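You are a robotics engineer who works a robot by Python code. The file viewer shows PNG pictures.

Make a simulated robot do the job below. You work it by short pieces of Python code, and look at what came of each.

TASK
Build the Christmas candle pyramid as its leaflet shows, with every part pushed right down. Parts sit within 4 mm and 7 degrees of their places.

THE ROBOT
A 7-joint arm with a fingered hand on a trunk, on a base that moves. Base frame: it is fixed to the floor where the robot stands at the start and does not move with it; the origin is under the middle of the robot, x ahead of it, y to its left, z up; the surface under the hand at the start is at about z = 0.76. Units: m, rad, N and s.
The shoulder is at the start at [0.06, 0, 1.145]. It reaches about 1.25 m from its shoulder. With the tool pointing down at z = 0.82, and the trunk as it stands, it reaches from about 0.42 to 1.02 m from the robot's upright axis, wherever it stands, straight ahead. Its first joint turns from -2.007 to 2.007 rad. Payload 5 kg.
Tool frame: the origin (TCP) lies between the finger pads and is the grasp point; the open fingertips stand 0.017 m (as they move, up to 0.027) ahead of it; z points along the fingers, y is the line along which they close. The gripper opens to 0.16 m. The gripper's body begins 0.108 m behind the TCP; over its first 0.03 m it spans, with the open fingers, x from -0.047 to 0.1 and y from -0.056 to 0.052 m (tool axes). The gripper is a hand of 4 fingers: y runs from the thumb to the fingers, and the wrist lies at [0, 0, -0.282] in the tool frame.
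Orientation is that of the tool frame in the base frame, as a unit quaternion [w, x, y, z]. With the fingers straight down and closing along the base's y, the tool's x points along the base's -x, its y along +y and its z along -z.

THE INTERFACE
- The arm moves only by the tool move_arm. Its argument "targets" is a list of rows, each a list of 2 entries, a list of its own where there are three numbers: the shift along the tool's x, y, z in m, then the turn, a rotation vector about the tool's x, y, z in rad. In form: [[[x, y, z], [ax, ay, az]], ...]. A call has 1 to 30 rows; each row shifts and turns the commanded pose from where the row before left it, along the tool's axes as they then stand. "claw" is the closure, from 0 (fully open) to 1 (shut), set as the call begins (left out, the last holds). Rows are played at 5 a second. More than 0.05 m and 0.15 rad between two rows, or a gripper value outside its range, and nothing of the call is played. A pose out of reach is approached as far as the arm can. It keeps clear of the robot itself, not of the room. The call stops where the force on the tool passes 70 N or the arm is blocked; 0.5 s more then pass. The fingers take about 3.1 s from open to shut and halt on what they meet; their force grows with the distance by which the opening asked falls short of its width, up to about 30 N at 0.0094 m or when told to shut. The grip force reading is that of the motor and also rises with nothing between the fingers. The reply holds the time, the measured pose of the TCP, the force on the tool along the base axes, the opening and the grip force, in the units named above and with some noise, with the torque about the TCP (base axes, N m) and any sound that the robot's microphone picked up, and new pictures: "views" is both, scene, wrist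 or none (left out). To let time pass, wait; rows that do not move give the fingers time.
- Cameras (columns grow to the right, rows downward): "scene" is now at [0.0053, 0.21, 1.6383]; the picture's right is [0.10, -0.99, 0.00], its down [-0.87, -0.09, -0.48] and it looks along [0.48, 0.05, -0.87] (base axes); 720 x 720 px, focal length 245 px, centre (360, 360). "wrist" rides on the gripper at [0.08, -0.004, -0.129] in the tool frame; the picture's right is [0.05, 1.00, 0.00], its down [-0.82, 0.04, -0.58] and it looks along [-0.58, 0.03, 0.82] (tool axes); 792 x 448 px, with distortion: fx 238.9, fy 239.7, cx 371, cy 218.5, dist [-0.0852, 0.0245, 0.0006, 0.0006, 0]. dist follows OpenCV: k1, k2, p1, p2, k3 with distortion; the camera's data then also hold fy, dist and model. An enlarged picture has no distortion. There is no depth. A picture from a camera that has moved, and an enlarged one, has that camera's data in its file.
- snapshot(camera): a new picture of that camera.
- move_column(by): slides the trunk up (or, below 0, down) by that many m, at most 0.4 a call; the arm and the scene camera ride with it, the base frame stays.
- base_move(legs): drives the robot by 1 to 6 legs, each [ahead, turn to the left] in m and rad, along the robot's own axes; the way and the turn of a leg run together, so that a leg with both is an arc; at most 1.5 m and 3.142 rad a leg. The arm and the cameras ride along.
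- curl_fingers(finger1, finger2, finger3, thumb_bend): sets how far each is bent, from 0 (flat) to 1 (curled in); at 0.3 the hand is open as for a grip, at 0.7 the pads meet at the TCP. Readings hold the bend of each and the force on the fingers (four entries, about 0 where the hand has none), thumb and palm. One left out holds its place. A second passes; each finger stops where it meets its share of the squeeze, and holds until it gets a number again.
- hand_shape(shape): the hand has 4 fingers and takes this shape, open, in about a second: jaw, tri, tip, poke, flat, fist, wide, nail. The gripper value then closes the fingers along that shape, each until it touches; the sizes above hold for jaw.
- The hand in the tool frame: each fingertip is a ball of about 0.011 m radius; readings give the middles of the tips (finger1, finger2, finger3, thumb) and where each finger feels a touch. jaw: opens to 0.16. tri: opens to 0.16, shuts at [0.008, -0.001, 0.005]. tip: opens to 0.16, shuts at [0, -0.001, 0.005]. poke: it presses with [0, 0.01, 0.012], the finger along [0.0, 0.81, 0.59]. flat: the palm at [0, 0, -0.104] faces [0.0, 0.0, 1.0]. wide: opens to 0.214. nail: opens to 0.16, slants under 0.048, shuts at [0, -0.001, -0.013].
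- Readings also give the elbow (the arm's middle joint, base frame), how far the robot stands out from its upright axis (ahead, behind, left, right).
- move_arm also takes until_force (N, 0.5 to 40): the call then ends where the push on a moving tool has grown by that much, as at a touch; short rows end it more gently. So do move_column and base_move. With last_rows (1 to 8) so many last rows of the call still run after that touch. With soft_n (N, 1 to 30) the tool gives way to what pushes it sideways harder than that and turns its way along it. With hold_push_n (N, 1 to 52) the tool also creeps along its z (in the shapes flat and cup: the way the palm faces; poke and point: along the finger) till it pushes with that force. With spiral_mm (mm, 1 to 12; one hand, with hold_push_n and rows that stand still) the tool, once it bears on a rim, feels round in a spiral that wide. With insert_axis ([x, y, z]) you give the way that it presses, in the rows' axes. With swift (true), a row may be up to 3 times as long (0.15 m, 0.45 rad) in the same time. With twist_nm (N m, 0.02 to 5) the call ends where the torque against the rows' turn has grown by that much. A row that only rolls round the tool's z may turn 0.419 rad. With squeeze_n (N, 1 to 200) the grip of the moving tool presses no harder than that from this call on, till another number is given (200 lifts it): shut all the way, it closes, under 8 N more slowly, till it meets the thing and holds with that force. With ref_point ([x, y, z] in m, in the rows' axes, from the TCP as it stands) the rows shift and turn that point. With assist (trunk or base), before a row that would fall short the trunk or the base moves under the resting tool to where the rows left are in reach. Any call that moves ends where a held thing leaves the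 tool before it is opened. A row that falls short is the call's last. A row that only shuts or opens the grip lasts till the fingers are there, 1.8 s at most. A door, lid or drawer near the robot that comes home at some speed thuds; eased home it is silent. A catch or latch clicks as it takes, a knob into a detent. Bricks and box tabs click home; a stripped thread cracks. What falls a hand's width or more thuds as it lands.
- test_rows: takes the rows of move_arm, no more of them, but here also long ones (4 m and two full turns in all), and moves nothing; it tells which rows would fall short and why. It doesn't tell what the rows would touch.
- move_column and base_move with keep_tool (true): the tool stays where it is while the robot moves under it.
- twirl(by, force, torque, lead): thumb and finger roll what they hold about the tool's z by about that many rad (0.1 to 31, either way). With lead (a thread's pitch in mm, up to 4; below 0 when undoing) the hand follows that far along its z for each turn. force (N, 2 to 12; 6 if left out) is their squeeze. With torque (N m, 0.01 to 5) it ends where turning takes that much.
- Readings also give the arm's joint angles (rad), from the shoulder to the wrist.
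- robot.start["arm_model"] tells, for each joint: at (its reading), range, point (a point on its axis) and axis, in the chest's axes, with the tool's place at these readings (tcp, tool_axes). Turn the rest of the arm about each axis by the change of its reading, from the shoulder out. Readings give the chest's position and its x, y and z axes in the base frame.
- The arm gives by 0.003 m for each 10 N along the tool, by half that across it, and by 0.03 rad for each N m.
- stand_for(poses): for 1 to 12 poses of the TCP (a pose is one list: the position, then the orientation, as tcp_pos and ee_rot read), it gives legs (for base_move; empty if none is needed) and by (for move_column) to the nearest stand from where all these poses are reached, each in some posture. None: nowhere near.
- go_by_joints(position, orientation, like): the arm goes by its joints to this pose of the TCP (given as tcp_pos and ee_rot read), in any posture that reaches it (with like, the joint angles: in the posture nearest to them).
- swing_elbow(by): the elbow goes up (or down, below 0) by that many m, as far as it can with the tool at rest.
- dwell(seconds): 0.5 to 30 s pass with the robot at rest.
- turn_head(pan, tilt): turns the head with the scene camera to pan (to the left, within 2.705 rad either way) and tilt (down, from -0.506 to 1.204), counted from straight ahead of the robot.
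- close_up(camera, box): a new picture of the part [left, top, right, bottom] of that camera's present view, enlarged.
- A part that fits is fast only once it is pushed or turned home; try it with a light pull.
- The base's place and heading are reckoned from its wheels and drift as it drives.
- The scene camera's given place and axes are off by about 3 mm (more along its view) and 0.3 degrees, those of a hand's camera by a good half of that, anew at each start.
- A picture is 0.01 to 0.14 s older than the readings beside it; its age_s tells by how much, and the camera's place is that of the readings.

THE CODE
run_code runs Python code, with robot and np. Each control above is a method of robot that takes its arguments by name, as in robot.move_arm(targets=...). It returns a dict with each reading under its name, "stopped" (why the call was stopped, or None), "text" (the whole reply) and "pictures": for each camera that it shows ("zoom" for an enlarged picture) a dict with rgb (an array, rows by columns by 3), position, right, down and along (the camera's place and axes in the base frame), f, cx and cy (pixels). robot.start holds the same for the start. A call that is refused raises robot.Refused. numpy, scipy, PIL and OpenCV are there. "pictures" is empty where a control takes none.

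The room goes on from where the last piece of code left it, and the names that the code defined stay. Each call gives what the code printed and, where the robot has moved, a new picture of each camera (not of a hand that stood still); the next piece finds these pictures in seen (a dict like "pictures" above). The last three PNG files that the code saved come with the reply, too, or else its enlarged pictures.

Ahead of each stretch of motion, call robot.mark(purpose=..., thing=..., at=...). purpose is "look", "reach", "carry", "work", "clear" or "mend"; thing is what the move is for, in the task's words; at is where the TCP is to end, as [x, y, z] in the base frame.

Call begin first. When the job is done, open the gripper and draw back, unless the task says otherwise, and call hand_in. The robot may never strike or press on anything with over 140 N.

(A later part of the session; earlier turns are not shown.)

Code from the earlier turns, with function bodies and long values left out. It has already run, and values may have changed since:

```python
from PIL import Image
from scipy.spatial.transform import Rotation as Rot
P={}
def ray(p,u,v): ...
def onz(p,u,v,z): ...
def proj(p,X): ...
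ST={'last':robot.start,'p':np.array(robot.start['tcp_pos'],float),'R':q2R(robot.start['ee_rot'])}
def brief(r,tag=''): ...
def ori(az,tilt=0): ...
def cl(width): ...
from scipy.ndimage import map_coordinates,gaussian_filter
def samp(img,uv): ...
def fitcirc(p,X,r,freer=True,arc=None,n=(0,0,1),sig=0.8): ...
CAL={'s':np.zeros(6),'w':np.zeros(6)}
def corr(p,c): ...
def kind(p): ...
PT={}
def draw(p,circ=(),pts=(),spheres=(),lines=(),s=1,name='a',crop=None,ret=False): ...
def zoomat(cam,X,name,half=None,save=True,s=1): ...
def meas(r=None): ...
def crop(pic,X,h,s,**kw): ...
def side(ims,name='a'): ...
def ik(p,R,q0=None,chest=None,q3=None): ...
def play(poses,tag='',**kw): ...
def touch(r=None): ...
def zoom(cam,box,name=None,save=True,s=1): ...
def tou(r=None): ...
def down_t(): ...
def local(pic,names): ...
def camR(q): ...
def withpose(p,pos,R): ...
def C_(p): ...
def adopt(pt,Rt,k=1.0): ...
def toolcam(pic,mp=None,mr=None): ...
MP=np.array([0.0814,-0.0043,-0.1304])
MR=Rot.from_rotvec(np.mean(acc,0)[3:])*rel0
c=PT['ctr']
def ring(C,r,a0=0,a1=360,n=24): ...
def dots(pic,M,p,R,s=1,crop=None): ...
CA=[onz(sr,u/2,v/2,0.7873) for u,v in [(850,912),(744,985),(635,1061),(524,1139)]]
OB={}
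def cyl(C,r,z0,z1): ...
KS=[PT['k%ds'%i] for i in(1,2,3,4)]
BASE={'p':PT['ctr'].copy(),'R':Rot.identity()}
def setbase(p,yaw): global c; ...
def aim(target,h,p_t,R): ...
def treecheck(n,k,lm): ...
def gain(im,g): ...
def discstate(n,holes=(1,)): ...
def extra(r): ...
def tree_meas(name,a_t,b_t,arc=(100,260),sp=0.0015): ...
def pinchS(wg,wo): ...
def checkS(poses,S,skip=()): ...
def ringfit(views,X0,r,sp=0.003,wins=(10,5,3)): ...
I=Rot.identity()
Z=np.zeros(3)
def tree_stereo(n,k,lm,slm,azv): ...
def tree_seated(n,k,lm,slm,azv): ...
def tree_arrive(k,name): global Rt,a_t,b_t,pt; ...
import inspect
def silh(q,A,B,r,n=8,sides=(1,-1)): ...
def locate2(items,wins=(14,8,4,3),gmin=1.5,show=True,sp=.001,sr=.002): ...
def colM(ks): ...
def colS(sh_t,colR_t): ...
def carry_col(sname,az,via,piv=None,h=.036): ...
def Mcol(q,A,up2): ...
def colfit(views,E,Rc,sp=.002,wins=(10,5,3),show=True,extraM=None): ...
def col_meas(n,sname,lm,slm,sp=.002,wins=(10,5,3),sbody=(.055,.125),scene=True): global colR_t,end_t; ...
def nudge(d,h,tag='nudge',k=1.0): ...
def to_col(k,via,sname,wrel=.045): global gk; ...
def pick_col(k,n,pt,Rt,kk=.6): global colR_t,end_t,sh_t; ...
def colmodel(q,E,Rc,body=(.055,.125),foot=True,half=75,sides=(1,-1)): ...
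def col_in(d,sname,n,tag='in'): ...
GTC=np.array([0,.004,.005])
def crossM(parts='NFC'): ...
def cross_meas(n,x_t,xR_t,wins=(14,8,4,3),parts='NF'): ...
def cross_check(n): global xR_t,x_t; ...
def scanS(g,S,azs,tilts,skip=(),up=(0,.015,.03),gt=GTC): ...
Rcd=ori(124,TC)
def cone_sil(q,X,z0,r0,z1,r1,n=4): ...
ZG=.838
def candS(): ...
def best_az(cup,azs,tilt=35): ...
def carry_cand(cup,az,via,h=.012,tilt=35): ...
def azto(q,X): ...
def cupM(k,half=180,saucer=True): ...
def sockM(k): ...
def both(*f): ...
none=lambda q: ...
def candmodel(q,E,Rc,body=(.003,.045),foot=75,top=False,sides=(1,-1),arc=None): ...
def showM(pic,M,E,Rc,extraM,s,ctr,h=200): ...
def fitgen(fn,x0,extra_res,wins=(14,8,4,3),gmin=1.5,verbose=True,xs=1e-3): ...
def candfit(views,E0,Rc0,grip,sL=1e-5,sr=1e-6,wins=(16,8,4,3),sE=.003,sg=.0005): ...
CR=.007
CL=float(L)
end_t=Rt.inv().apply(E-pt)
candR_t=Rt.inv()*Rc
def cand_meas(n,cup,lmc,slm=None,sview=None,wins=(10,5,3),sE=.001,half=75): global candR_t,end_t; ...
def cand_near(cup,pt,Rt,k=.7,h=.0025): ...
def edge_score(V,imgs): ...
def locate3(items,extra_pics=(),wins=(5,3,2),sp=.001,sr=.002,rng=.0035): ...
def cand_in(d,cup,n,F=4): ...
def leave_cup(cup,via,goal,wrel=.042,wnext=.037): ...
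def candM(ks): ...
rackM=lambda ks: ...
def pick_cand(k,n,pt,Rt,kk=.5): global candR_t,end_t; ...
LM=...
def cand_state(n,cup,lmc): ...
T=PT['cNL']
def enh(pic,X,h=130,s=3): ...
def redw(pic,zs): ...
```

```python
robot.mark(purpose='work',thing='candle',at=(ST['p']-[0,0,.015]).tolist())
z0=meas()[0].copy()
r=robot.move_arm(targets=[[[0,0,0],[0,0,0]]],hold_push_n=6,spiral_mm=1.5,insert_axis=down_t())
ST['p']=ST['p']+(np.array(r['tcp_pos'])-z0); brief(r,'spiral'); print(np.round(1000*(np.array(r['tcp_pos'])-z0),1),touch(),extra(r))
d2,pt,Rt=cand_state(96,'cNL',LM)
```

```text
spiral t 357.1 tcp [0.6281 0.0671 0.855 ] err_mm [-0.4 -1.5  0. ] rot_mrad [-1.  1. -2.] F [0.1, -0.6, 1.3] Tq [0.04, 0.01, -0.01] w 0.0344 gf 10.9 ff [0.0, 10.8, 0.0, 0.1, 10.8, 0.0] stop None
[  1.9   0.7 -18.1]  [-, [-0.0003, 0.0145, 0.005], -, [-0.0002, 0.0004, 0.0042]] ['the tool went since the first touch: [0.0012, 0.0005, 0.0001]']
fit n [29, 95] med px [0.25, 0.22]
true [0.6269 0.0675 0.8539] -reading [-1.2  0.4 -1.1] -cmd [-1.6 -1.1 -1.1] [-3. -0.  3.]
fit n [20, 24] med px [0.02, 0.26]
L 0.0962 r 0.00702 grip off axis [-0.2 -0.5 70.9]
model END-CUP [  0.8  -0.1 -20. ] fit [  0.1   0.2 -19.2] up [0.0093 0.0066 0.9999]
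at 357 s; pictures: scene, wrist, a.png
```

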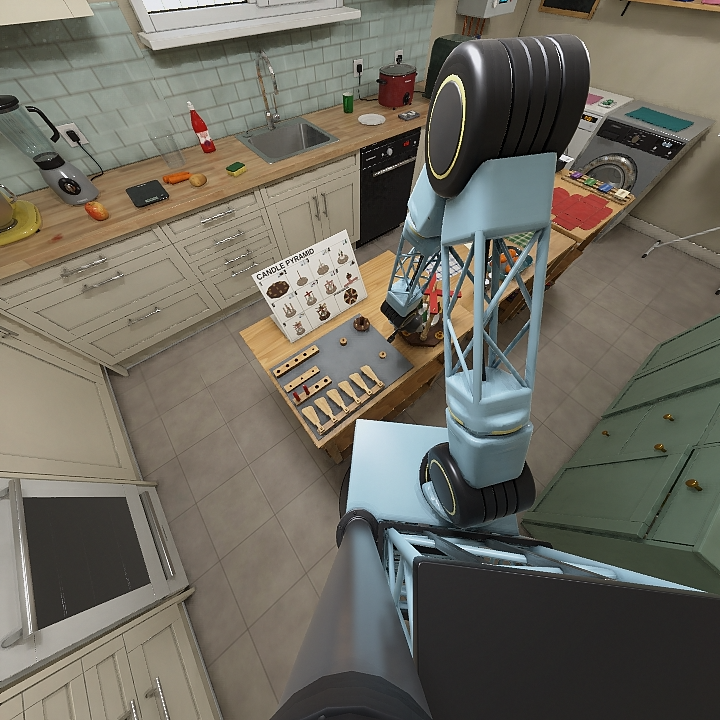

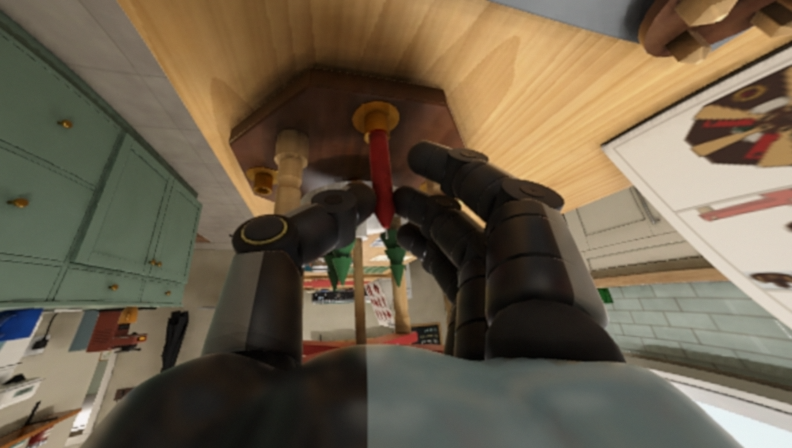

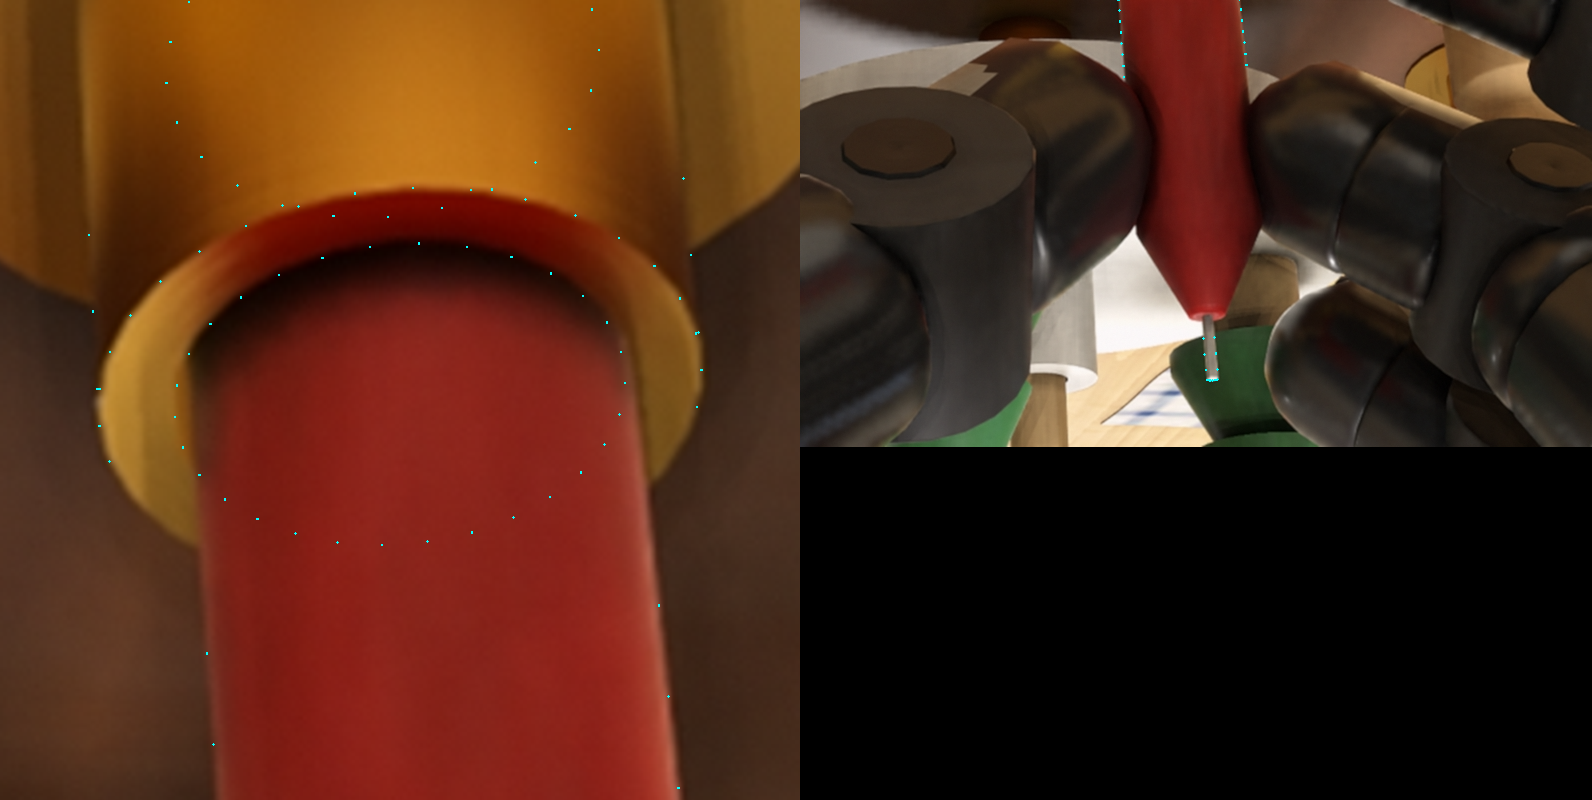

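```python
def wick_z(picd,T,uv=None):
    q=P[picd]; X=np.r_[T[:2],.877]; u,v=proj(q,X); a=q['rgb'].astype(float).min(2); 
    sub=gaussian_filter(a,1.5)[int(v-30):int(v+30),int(u-20):int(u+20)]
    if uv is None:
        j,i=np.unravel_index(np.argmax(sub),sub.shape); uv=(int(u-20)+i,int(v-30)+j)
    o,d=ray(q,*uv); t=((T-o)[:2]@d[:2])/(d[:2]@d[:2]); return uv,np.round(o+d*t-np.r_[T[:2],0],4)
print(wick_z('w96d',PT['cNL'],(412,379)))
T=PT['cFL']; q0=C_('w89b'); Rc_=camR(q0)*MR.inv(); pc=q0['position']-Rc_.apply(MP)
a=azto(q0,T); M=[ring(T,.0095,a-100,a+100,20),ring(T-[0,0,.017],.018,a-85,a+85,16)]+silh(q0,T-[0,0,.007],T-[0,0,.001],.0095,3)
cam=lambda pic,x:withpose(P[pic],pc+x[:3]+(Rot.from_rotvec(x[3:])*Rc_).apply(MP),Rot.from_rotvec(x[3:])*Rc_*MR)
x=fitgen(lambda x:[(cam('w89b',x),M)],np.zeros(6),lambda x:np.r_[x[:3]/.001,x[3:]/.002]*1.5,(12,6,3,2)); print(x)
P['w89d']=cam('w89d',x); P['w89b']=cam('w89b',x); print(wick_z('w89d',T,(411,386)))
side([dots('w89b',M,Z,I),draw('w89d',ret=True,pts=[np.r_[T[:2],.877]])])
```

```text
((412, 379), array([0.0005, 0.001 , 0.8763]))
fit n [31] med px [0.23]
[ 0.      0.0011 -0.0002  0.     -0.0002  0.    ]
((411, 386), array([-0.0006,  0.0003,  0.8763]))
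at 357 s; pictures: a.png
```

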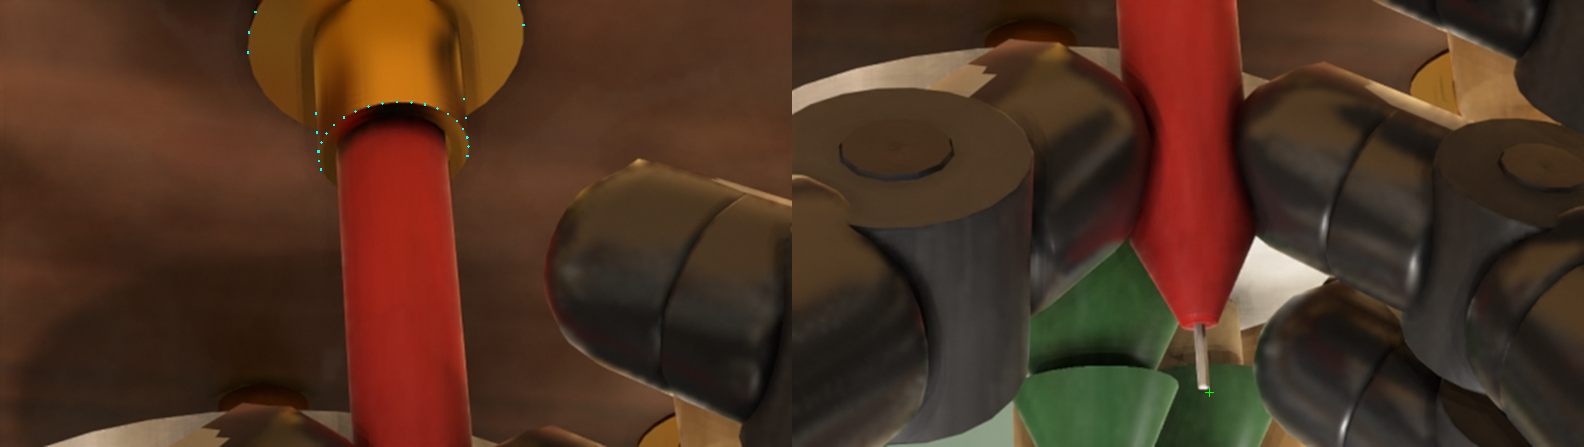

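```python
CL=.0945; FR=.0069
adopt(pt,Rt,.5)
gc=np.r_[CA[2][:2],ZG]-Rcd.apply(GTC)
rel,poses,m=leave_cup('cNL',[((.47,.24,.95),ori(136,35)),((.36,.385,.955),ori(126,35))],[(gc+[0,0,.07],Rcd),(gc+[0,0,.035],Rcd)])
assert m>.005
robot.mark(purpose='clear',thing='candle',at=poses[3][0].tolist())
play(rel,'release',claw=cl(.042))
robot.mark(purpose='reach',thing='candle',at=gc.tolist())
play(poses,'to candle2',claw=cl(.038))
zoom('wrist',[240,20,560,201],'w97',save=False); zoom('wrist',[300,125,432,200],'w97b',save=False)
it_=[('w97b',candM([2,3])),('w97',both(candM([3]),lambda q:[ring(np.r_[KS[j][:2],.79],.0074) for j in(0,1)]))]
pt,Rt=locate3(it_); side([dots(pic,fn(P[pic]),Z,I) for pic,fn in it_])
zoomat('scene',c+[0,0,0.05],'s97',s=1.2)
```

```text
[(7, 'pcandcNL'), (7, 'pcandcNL'), (9, 'pcandcNL'), (12, 'pcandcNL'), (13, 'pcandcNL'), (17, 'pcandcNL'), (24, 'pcandcNL'), (46, 'pcandcNL'), (76, 'pcandcNL'), (104, 'racks'), (102, 'blade5'), (109, 'blade5'), (114, 'blade4'), (117, 'blade3'), (101, 'cand2'), (71, 'cand2'), (45, 'cand2'), (29, 'cand2'), (19, 'cand2'), (15, 'cand2'), (12, 'cand2')] 17
release t 359.4 tcp [0.6286 0.0753 0.8579] err_mm [ 1.2  0.8 -2. ] rot_mrad [ 0.  1. -4.] F [0.5, -1.0, 1.0] Tq [0.03, 0.01, 0.02] w 0.0422 gf 0.2 ff [0.0, 0.1, 0.0, 0.1, 0.0, 0.0] stop None
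to candle2 t 363.4 tcp [0.3122 0.4333 0.8781] err_mm [-0.8  0.2  1. ] rot_mrad [ 1.  1. -1.] F [0.2, 0.4, 0.7] Tq [0.01, -0.01, 0.0] w 0.038 gf 0.1 ff [0.1, 0.0, 0.1, 0.0, 0.0, 0.1] stop None
fit n [27, 65] med px [0.61, 0.24]
true [0.3123 0.4343 0.8778] -reading [ 0.1  1.  -0.3] -cmd [-0.7  1.3  0.8] [ 0. -3.  1.]
at 363 s; pictures: scene, wrist, a.png, s97.png
```

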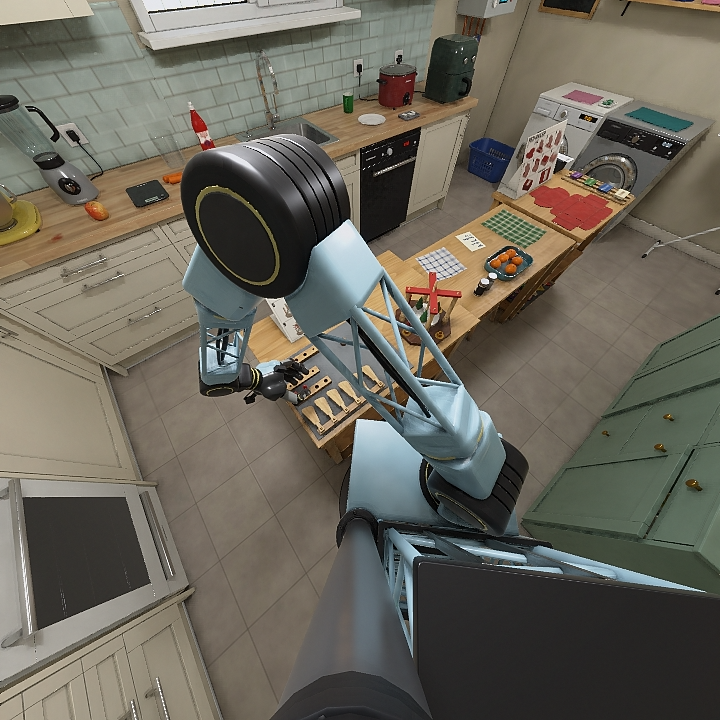

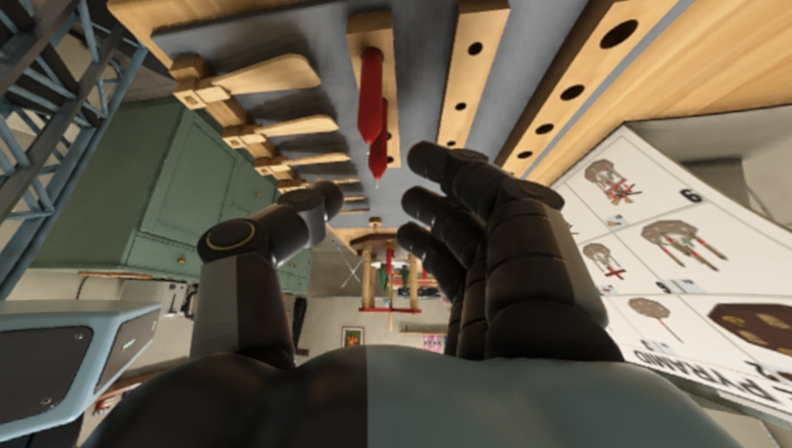

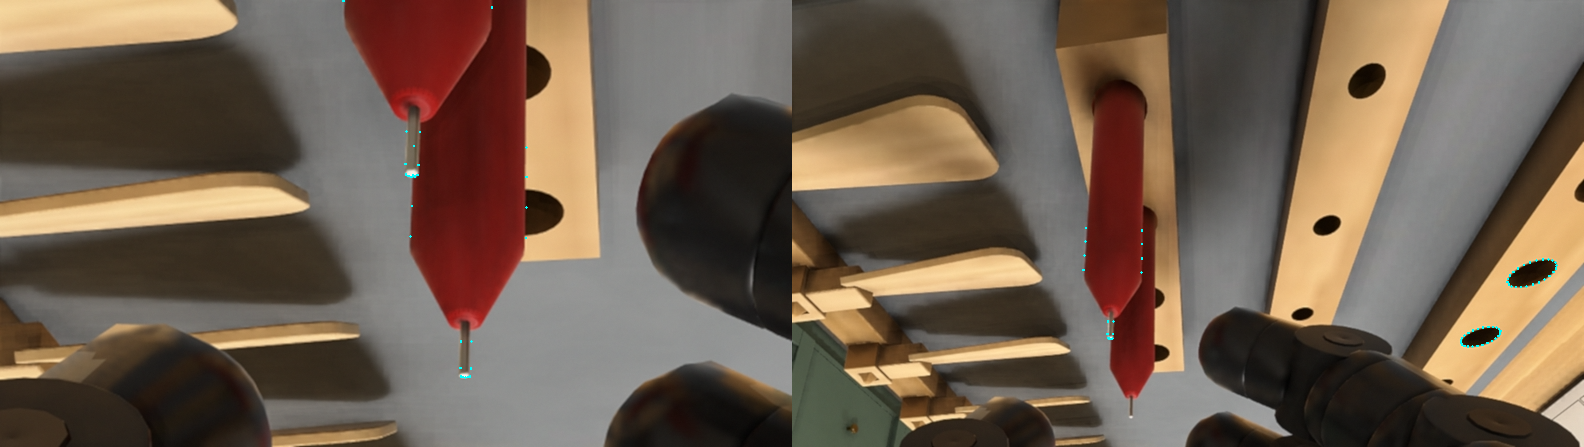

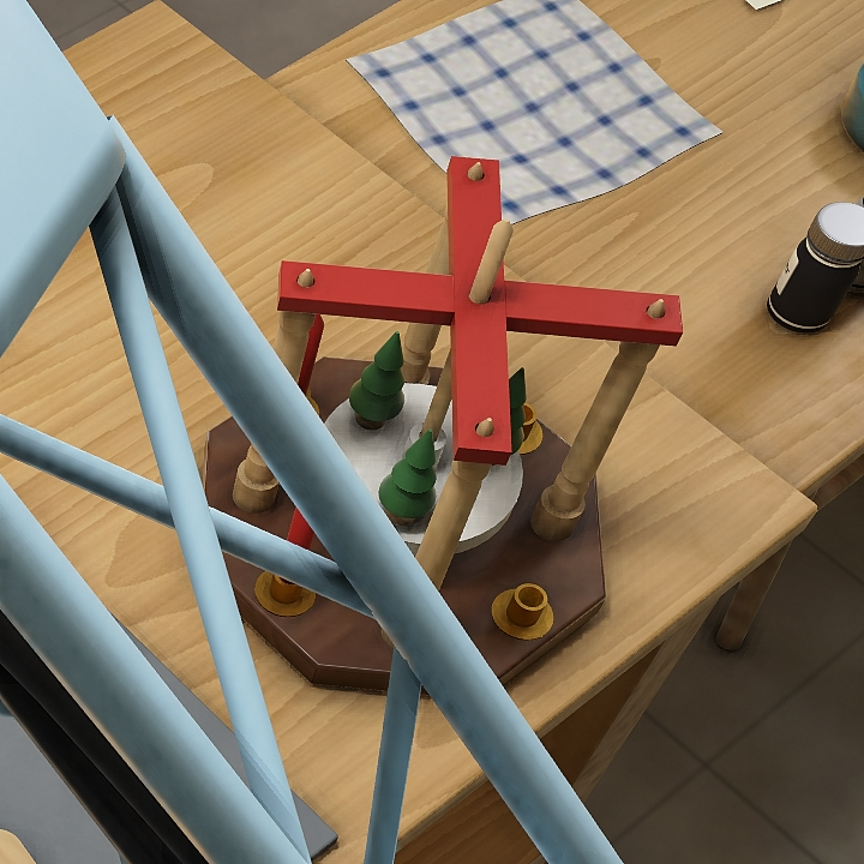

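```python
q=C_('s97'); pep=onz(q,803/1.2,305/1.2,.762); print('pepper',pep)
OB['shakers']=[cyl(pep,.03,.76,.88),cyl(pep+[.04,-.04,0],.03,.76,.88)]
exec(inspect.getsource(pick_cand).replace('.7772','.7789'))
pick_cand(2,98,pt,Rt)
az=best_az('cFR',range(-50,-10,3))
first,poses,m=carry_cand('cFR',az,[((.37,.36,.885),116),((.46,.10,.91),62),((.54,-.13,.905),12),((.71,-.19,.875),-25)])
q=None
for p_,R_ in poses[::3]+poses[-1:]:
    q,e=ik(p_,R_,q); print(np.round(p_,3),np.round(q,2),round(e,4),round(np.linalg.norm(p_+R_.apply([0,0,-.282])-[.06,0,1.145]),3))
```

```text
pepper [ 0.9185 -0.2721  0.762 ]
down t 365.0 tcp [0.3128 0.4325 0.8445] err_mm [-0.2 -0.6  2.4] rot_mrad [0. 1. 1.] F [-0.1, 0.1, 0.1] Tq [-0.01, 0.01, -0.02] w 0.038 gf 0.1 ff [0.0, 0.0, 0.0, 0.1, 0.0, 0.0] stop None
pinch t 366.3 tcp [0.3134 0.4312 0.845 ] err_mm [ 0.4 -1.9  2.9] rot_mrad [ 3. -0. -0.] F [-0.3, 0.4, 2.7] Tq [-0.03, -0.03, 0.0] w 0.0345 gf 9.2 ff [0.1, 9.3, 0.0, 0.1, 9.5, 0.1] stop None
 [-, [-0.0005, 0.0154, 0.0052], -, [0.0, 0.0001, 0.004]] (array([0.0002, 0.0227, 0.0058]), array([ 0.0006, -0.0095,  0.0029]))
grip centre [ 3.6  2.4 53.2] lean 4.1
-38:16pcolsF -35:16pcolsF -32:15pcolsF -41:15ptree0 -44:14ptree0 -29:13pcolsF -47:13ptree0 -50:12ptree0
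[(9, 'blade1'), (9, 'blade1'), (9, 'blade1'), (9, 'blade1'), (9, 'blade1'), (9, 'blade1'), (9, 'blade1'), (9, 'blade1'), (12, 'blade1'), (27, 'blade1'), (48, 'blade2'), (70, 'blade2'), (80, 'blade3'), (84, 'blade3'), (88, 'blade4'), (91, 'blade5'), (94, 'blade5'), (101, 'blade5'), (118, 'blade5'), (119, 'pcross'), (83, 'pcross'), (55, 'pcross'), (43, 'pcross'), (48, 'pcross'), (30, 'shaft'), (37, 'shaft'), (49, 'pcolsR'), (59, 'pcross'), (38, 'pcross'), (19, 'pcross'), (29, 'pcross'), (45, 'pcross'), (56, 'pcross'), (51, 'pcross'), (58, 'pcross'), (47, 'base'), (29, 'base'), (18, 'base'), (12, 'base'), (10, 'base')] 33
[0.309 0.43  0.87 ] [-1.07  0.7   0.3   2.05 -0.82  1.03  1.42] 0.0 0.575
[0.337 0.392 0.928] [-0.98  0.58  0.3   2.1  -0.75  1.06  1.34] 0.0 0.555
[0.382 0.303 0.965] [-0.78  0.47  0.3   2.16 -0.66  1.09  1.34] 0.0 0.531
[0.42  0.201 0.975] [-0.52  0.44  0.3   2.19 -0.57  1.11  1.4 ] 0.0 0.519
[0.457 0.1   0.984] [-0.23  0.44  0.3   2.16 -0.51  1.15  1.43] 0.0 0.529
[ 0.495 -0.001  0.982] [ 0.05  0.49  0.3   2.07 -0.46  1.21  1.48] 0.0 0.567
[ 0.534 -0.099  0.98 ] [ 0.3   0.58  0.3   1.9  -0.4   1.3   1.54] 0.0 0.628
[ 0.622 -0.151  0.966] [ 0.41  0.77  0.3   1.57 -0.29  1.46  1.69] 0.0 0.741
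[ 0.724 -0.174  0.947] [ 0.43  0.99  0.3   1.17 -0.15  1.62  1.91] 0.0 0.849
[ 0.817 -0.117  0.921] [ 0.34  1.19  0.3   0.8  -0.04  1.73  2.12] 0.0 0.917
[ 0.786 -0.072  0.894] [ 0.32  1.12  0.3   1.03 -0.02  1.58  2.15] 0.0 0.878
[ 0.778 -0.063  0.886] [ 0.32  1.11  0.3   1.08 -0.01  1.54  2.16] 0.0 0.869
at 366 s; pictures: scene, wrist, a.png
```

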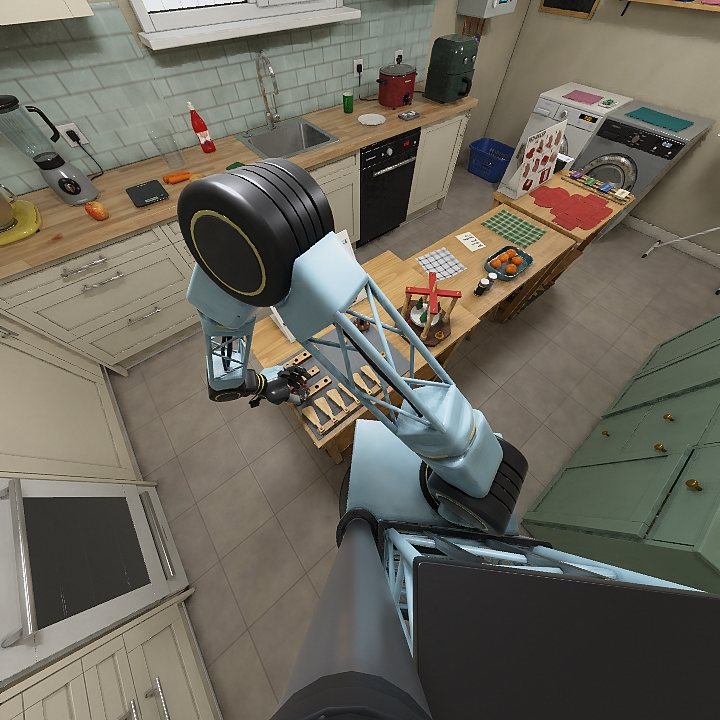

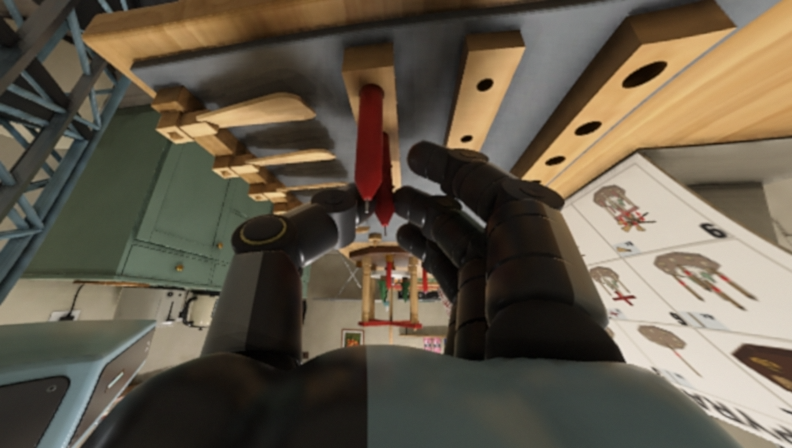

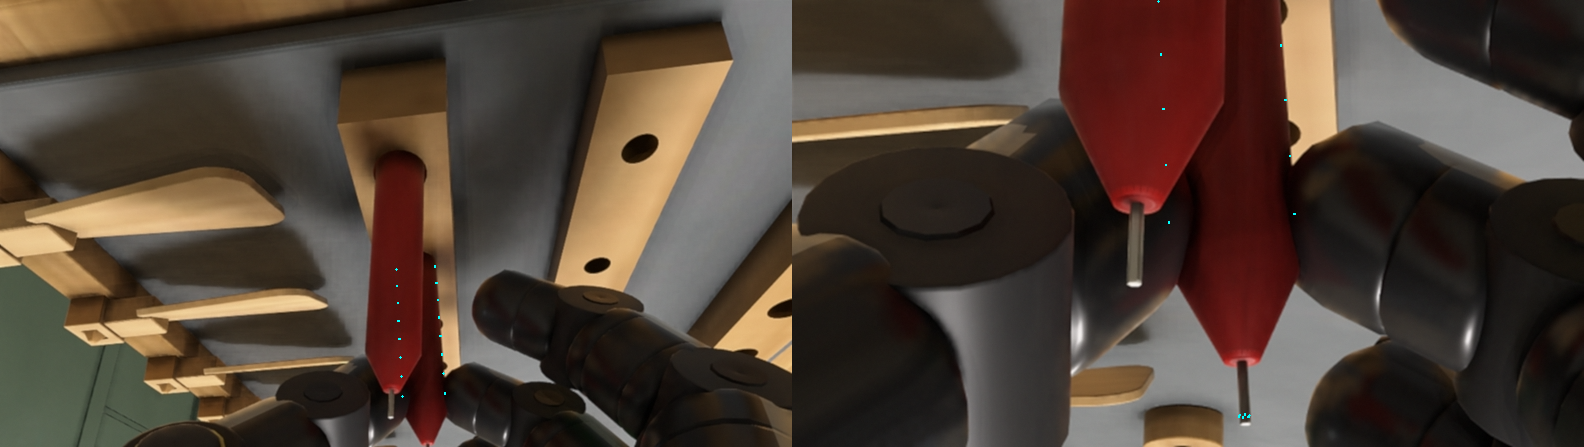

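```python
exec(inspect.getsource(carry_cand).replace('v=.045,w=.13','v=.0485,w=.146').replace('out*.075+[0,0,h+.035]','out*.06+[0,0,h+.032]'))
first,poses,m=carry_cand('cFR',-36,[((.37,.35,.895),114),((.47,.08,.93),60),((.58,-.145,.935),10),((.735,-.185,.89),-26)])
assert len(poses)<=31 and m>.007
if len(poses)==31: first=first+poses[:1]; poses=poses[1:]
robot.mark(purpose='carry',thing='candle',at=(poses[-1][0]-[0,0,.029]).tolist())
r=play(first,'lift',until_force=4)
if not r['stopped'] and r['finger forces'][1]>7:
    r=play(poses,'carry'); print(touch(),r['joint angles'])
    LM=both(cupM('cFL',60),sockM('sF'),sockM('sR'))
    d,pt,Rt=cand_meas(99,'cFR',LM,wins=(24,12,6,3),sE=.003,half=110)
```

```text
[(9, 'blade1'), (9, 'blade1'), (9, 'blade1'), (9, 'blade1'), (9, 'blade1'), (9, 'blade1'), (9, 'blade1'), (9, 'blade1'), (12, 'blade1'), (28, 'blade1'), (49, 'blade2'), (76, 'blade2'), (91, 'blade3'), (97, 'blade4'), (102, 'blade4'), (107, 'blade5'), (116, 'blade5'), (136, 'blade5'), (112, 'pcross'), (73, 'pcross'), (51, 'pcross'), (46, 'pcross'), (42, 'shaft'), (47, 'shaft'), (78, 'shaft'), (70, 'pcross'), (40, 'pcross'), (34, 'pcross'), (42, 'pcross'), (50, 'pcross'), (46, 'pcross'), (46, 'pcross'), (47, 'pcolsR'), (29, 'base'), (18, 'base'), (12, 'base'), (10, 'base')] 30
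lift t 368.1 tcp [0.3114 0.4301 0.865 ] err_mm [ 2.2 -0.3  1.3] rot_mrad [ 6.  6. -1.] F [-0.2, 0.5, -0.2] Tq [-0.01, 0.0, -0.01] w 0.0344 gf 9.8 ff [0.0, 9.7, 0.0, 0.0, 9.7, 0.0] stop None
carry t 374.4 tcp [ 0.7789 -0.0648  0.8842] err_mm [ 1.4 -1.9 -1.8] rot_mrad [ 6.  0. -0.] F [1.1, 0.2, 0.0] Tq [0.03, 0.01, 0.04] w 0.0343 gf 9.6 ff [0.1, 9.0, 0.1, 0.0, 9.1, 0.0] stop None
 [-, [0.0002, 0.0155, 0.0037], -, [-0.0005, 0.0008, 0.0039]] [0.049, 1.108, -0.25, 1.063, 0.396, 1.604, 1.874]
fit n [51, 103] med px [0.42, 0.23]
true [ 0.7813 -0.064   0.8843] -reading [2.4 0.8 0.1] -cmd [ 3.7 -1.1 -1.6] [8. 1. 5.]
fit n [31, 24] med px [0.33, 0.74]
L 0.0945 r 0.00699 grip off axis [ 0.4 -0.  71.6]
end vs model [-0.5  0.8  0.8] END-CUP [ 3.1  0.2 11.1] up [ 0.0068 -0.0271  0.9996]
at 374 s; pictures: scene, wrist, a.png
```

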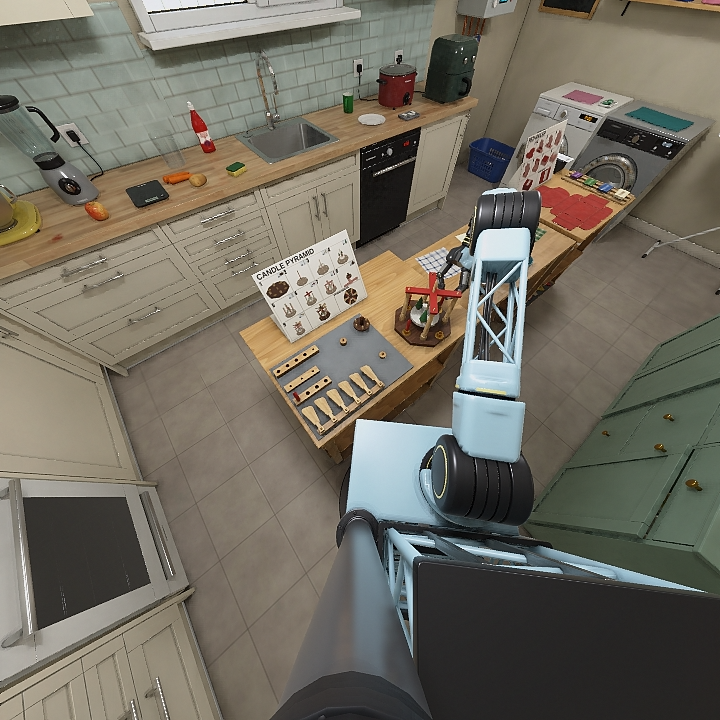

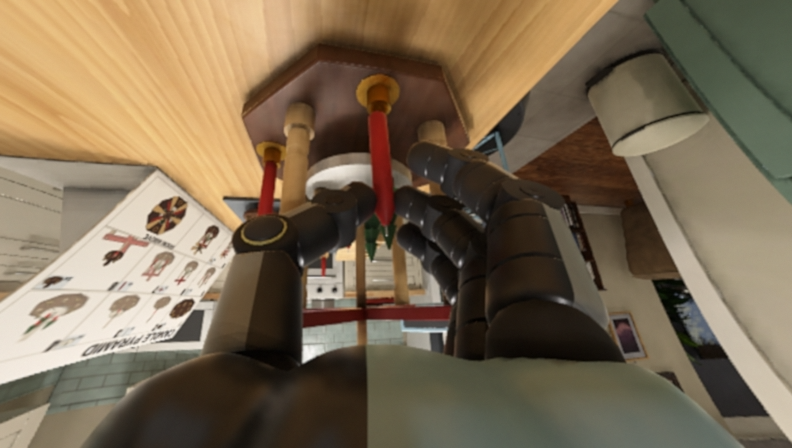

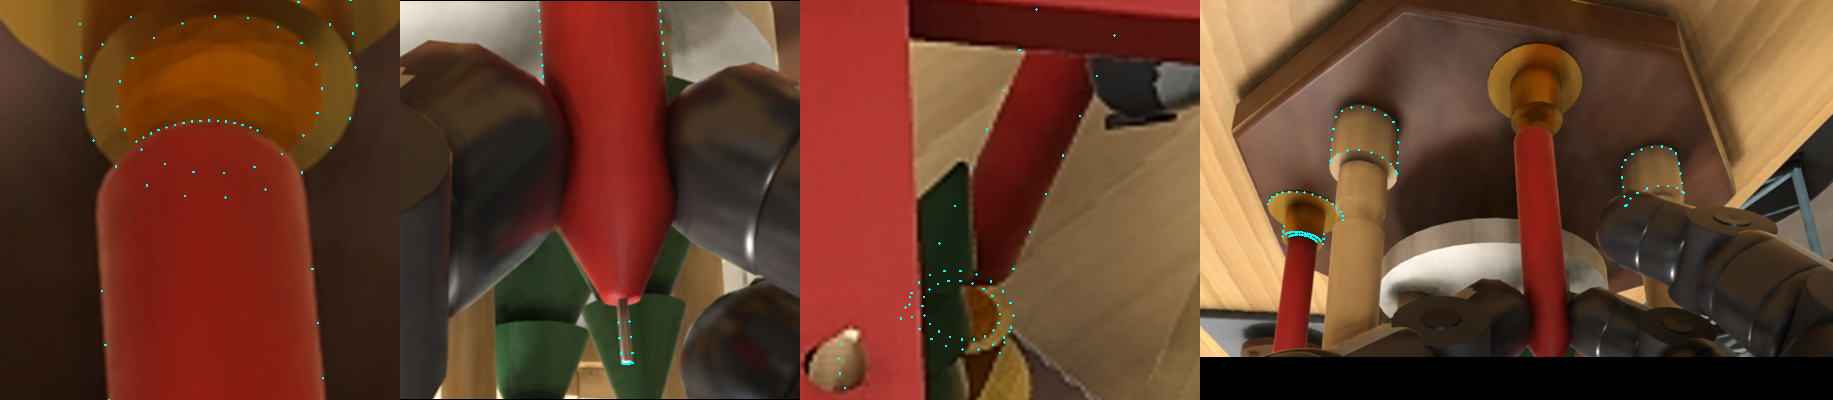

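```python
for pic in('s85','s97','s99'):
    q=P[pic]; q=C_(dict(q,fixed=False)) if not q.get('fixed') else q
    C=PT['cNR']
    for sg in(2.5,1.5,.8): C,rr,ql=fitcirc(q,C,.0071,freer=False,sig=sg)
    print(pic,np.round(1000*(C-PT['cNR']),1),round(ql,1))
d,pt,Rt=cand_meas(99,'cFR',LM,['cNR'],dict(body=(.018,.05),arc=(10,65)),wins=(12,6,3),sE=.002,half=110)
```

```text
s85 [-1.7  7.6  0. ] 4.9
s97 [-0.4  1.3  0. ] 8.8
s99 [-0.6  1.3  0. ] 8.3
fit n [51, 104] med px [0.45, 0.24]
true [ 0.7812 -0.064   0.8843] -reading [2.3 0.8 0.1] -cmd [ 3.7 -1.1 -1.6] [8. 0. 5.]
[]
fit n [31, 24, 36] med px [0.41, 0.85, 0.13]
L 0.0945 r 0.00699 grip off axis [ 0.6 -0.2 71.8]
end vs model [-0.1  0.1 -0.2] END-CUP [ 3.   0.3 11. ] up [ 0.004  -0.026   0.9997]
at 374 s; pictures: a.png
```

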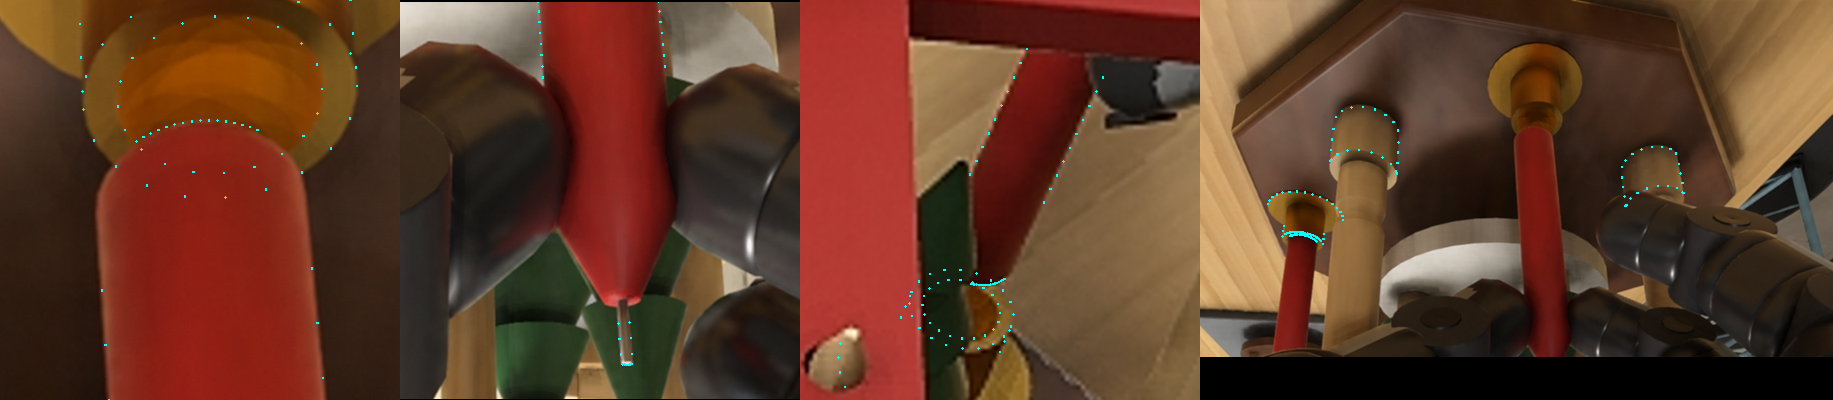

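```python
def shifted(q,d): q=dict(q,fixed=True); q['cx']=q['cx']+d[0]; q['cy']=q['cy']+d[1]; return q
def base_from_scene(pic,apply=True):
    q=shifted(corr(dict(P[pic],fixed=False),CAL[kind(P[pic])]) if not P[pic].get('fixed') else P[pic],(-.3,.4))
    M=cupM('cNR')(q)+cupM('cNL',70)(q)+sockM('sN')(q)+sockM('sR')(q)+sockM('sL')(q)+[ring(PT['cFR'],.0095,-160,-20,10),ring(PT['cFR']-[0,0,.017],.018,-160,-50,8)]
    c0=c.copy(); tf=lambda x:[(c0+np.r_[x[:2],0]+Rot.from_euler('z',x[2]).apply(m[0]-c0),m[1]) for m in M]
    x=fitgen(lambda x:[(q,tf(x))],np.zeros(3),lambda x:x/[.003,.003,.03],(10,6,3)); print('base shift mm',np.round(1000*x[:2],2),'yaw deg',round(np.rad2deg(x[2]),2))
    dots_=dots(q,tf(x),Z,I,s=3,crop=(c0,450))
    if apply: setbase(BASE['p']+np.r_[x[:2],0],BASE['R'].as_rotvec()[2]+x[2])
    return dots_
zoomat('scene',c+[0,0,0.05],'s100',save=False); print(BASE['p'],c)
base_from_scene('s100').save('b.png')
def fixs(pic,names):
    q=C_(pic)
    if callable(names):
        M=names(q); x=fitgen(lambda x:[(shifted(q,x*1000),M)],np.array([-.0003,.0004]),lambda x:(x-[-.0003,.0004])/.0005,(8,4,3),verbose=False); P[pic]=shifted(q,x*1000); return np.round(x*1000,1)
    q,ds=local(pic,names); P[pic]=dict(q,fixed=True); return ds
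SL=lambda q:[ring(PT['cFR'],.0095,-170,-40,12),ring(PT['cFR'],.0071,-170,-40,12),ring(PT['cFR']-[0,0,.017],.018,-160,-50,8)]+sockM('sR')(q)
d,pt,Rt=cand_meas(100,'cFR',LM,SL,dict(body=(.018,.05),arc=(10,65)),wins=(12,6,3),sE=.002,half=110)
cand_near('cFR',pt,Rt,k=.6,h=.003)
d,pt,Rt=cand_meas(101,'cFR',LM,SL,dict(body=(.026,.055),foot=0))
```

```text
[0.7018 0.0022 0.8031] [0.7018 0.0022 0.8031]
fit n [211] med px [0.24]
base shift mm [0.15 0.6 ] yaw deg -0.35
fit n [51, 104] med px [0.46, 0.25]
true [ 0.7811 -0.0639  0.8844] -reading [2.2 0.9 0.2] -cmd [ 3.5 -1.  -1.6] [ 8.  1. -0.]
[-0.4  0.5]
fit n [31, 24, 35] med px [0.27, 0.79, 0.24]
L 0.0943 r 0.00699 grip off axis [ 0.2  0.1 71.4]
end vs model [ 0.3 -0.2  0.3] END-CUP [ 3.4  0.  11.4] up [ 0.0063 -0.0272  0.9996]
near t 375.5 tcp [ 0.7746 -0.063   0.8745] err_mm [-2.6 -1.  -1.5] rot_mrad [-4.  0.  3.] F [0.2, -0.1, -0.7] Tq [0.02, -0.03, 0.02] w 0.0343 gf 8.7 ff [0.0, 9.0, 0.0, 0.0, 9.0, 0.0] stop None
fit n [51, 99] med px [0.52, 0.27]
true [ 0.7776 -0.0623  0.8751] -reading [3.  0.7 0.6] -cmd [ 0.4 -0.3 -0.8] [-3.  3. -0.]
[-0.4  0.4]
fit n [34, 24, 18] med px [0.28, 0.82, 0.25]
L 0.0944 r 0.007 grip off axis [ 0.3  0.1 71.8]
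end vs model [-0.3  0.2 -0.1] END-CUP [-0.2 -0.3  2.1] up [0.0062 0.001  1.    ]
at 376 s; pictures: scene, wrist, b.png, a.png
```

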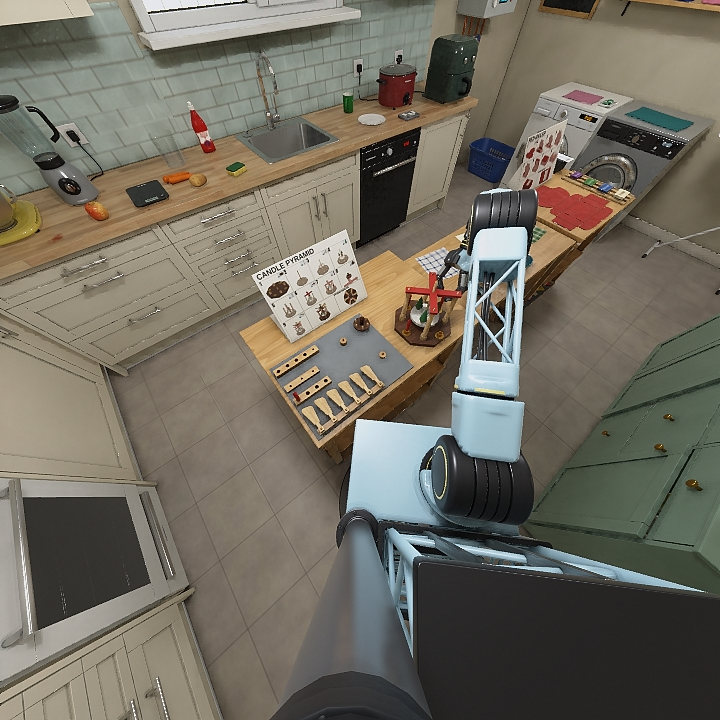

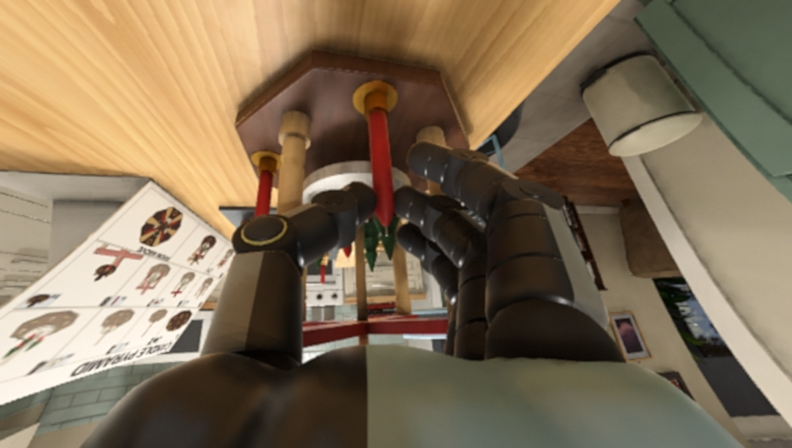

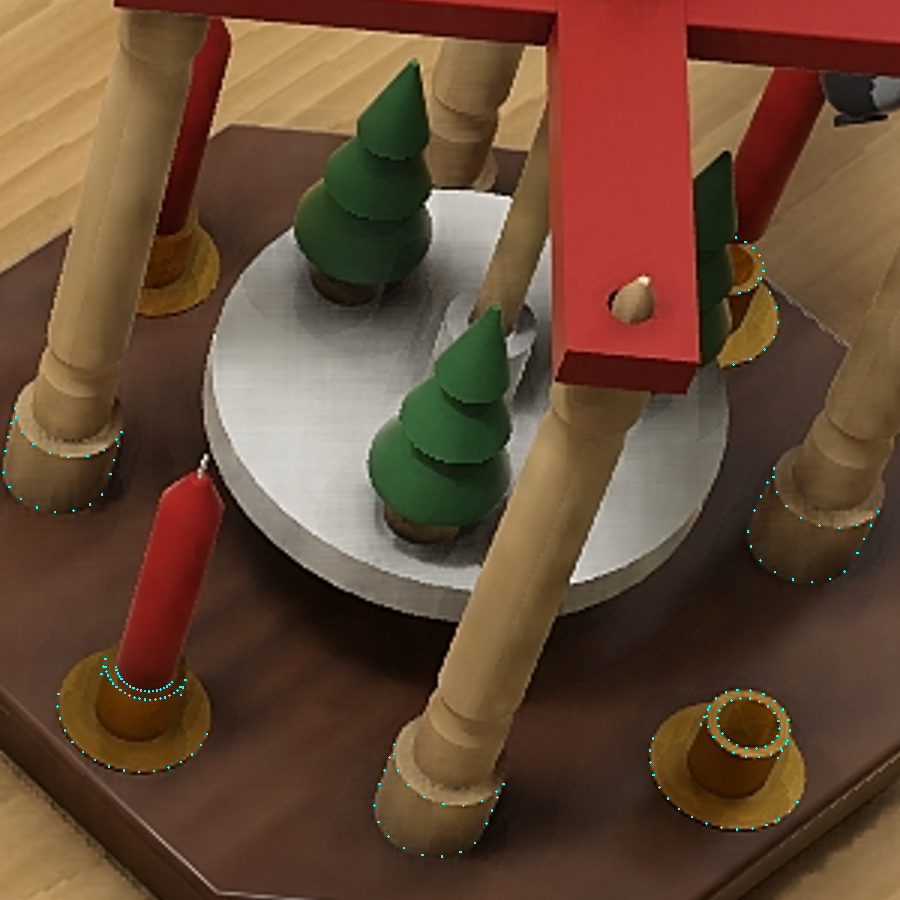

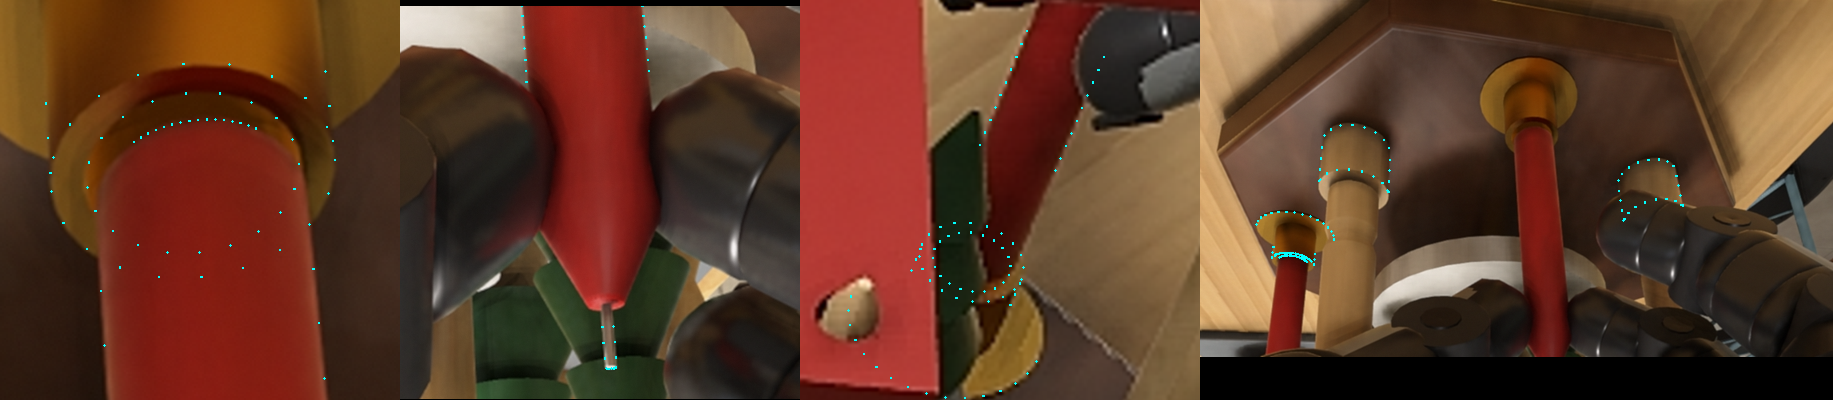

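```python
def cand_in(d,cup,n,F=5):
    p0=ST['p'].copy(); R0_=ST['R']; m=np.array([-d[0],-d[1],0]); h=d[2]
    poses=[(p0+m*.7+[0,0,-max(0,h-.0012)*.4],R0_),(p0+m+[0,0,-max(0,h-.001)],R0_)]+[(p0+m+[0,0,-h-z],R0_) for z in(0,.001,.0025,.005,.0085,.012,.0145,.016,.0175,.019,.0205,.022)]
    r=play(poses,'in',until_force=F); print('depth',round(1000*(p0[2]-ST['p'][2]-h),1),touch(),extra(r))
    T=PT[cup]; zoomat('wrist',T+[0,0,.012],'w%sb'%n,save=False); zoom('wrist',[318,175,450,250],'w%sd'%n,save=False); zoomat('scene',c+[0,0,0.05],'s%s'%n,save=False)
    side([crop('w%sb'%n,T,200,2),draw('w%sd'%n,ret=True),crop('s%s'%n,T+[0,0,.015],200,4)])
cand_in(np.array([-.00005,-.0004,.00215]),'cFR',102)
```

```text
in t 378.6 tcp [ 0.7773 -0.0618  0.8552] err_mm [ 0.1 -0.2  0. ] rot_mrad [-3.  2.  3.] F [-1.5, -0.4, 1.9] Tq [-0.02, -0.01, -0.01] w 0.0339 gf 9.6 ff [0.0, 10.2, 0.1, 0.0, 9.8, 0.0] stop stopped in row 13: the force on the tool changed by as much as was asked; the commanded pose now lies on the row's line, as far along as the tool got
depth 18.6  [-, [-0.0004, 0.0146, 0.0057], -, [0.0008, 0.0017, 0.0029]] []
at 379 s; pictures: scene, wrist, a.png
```

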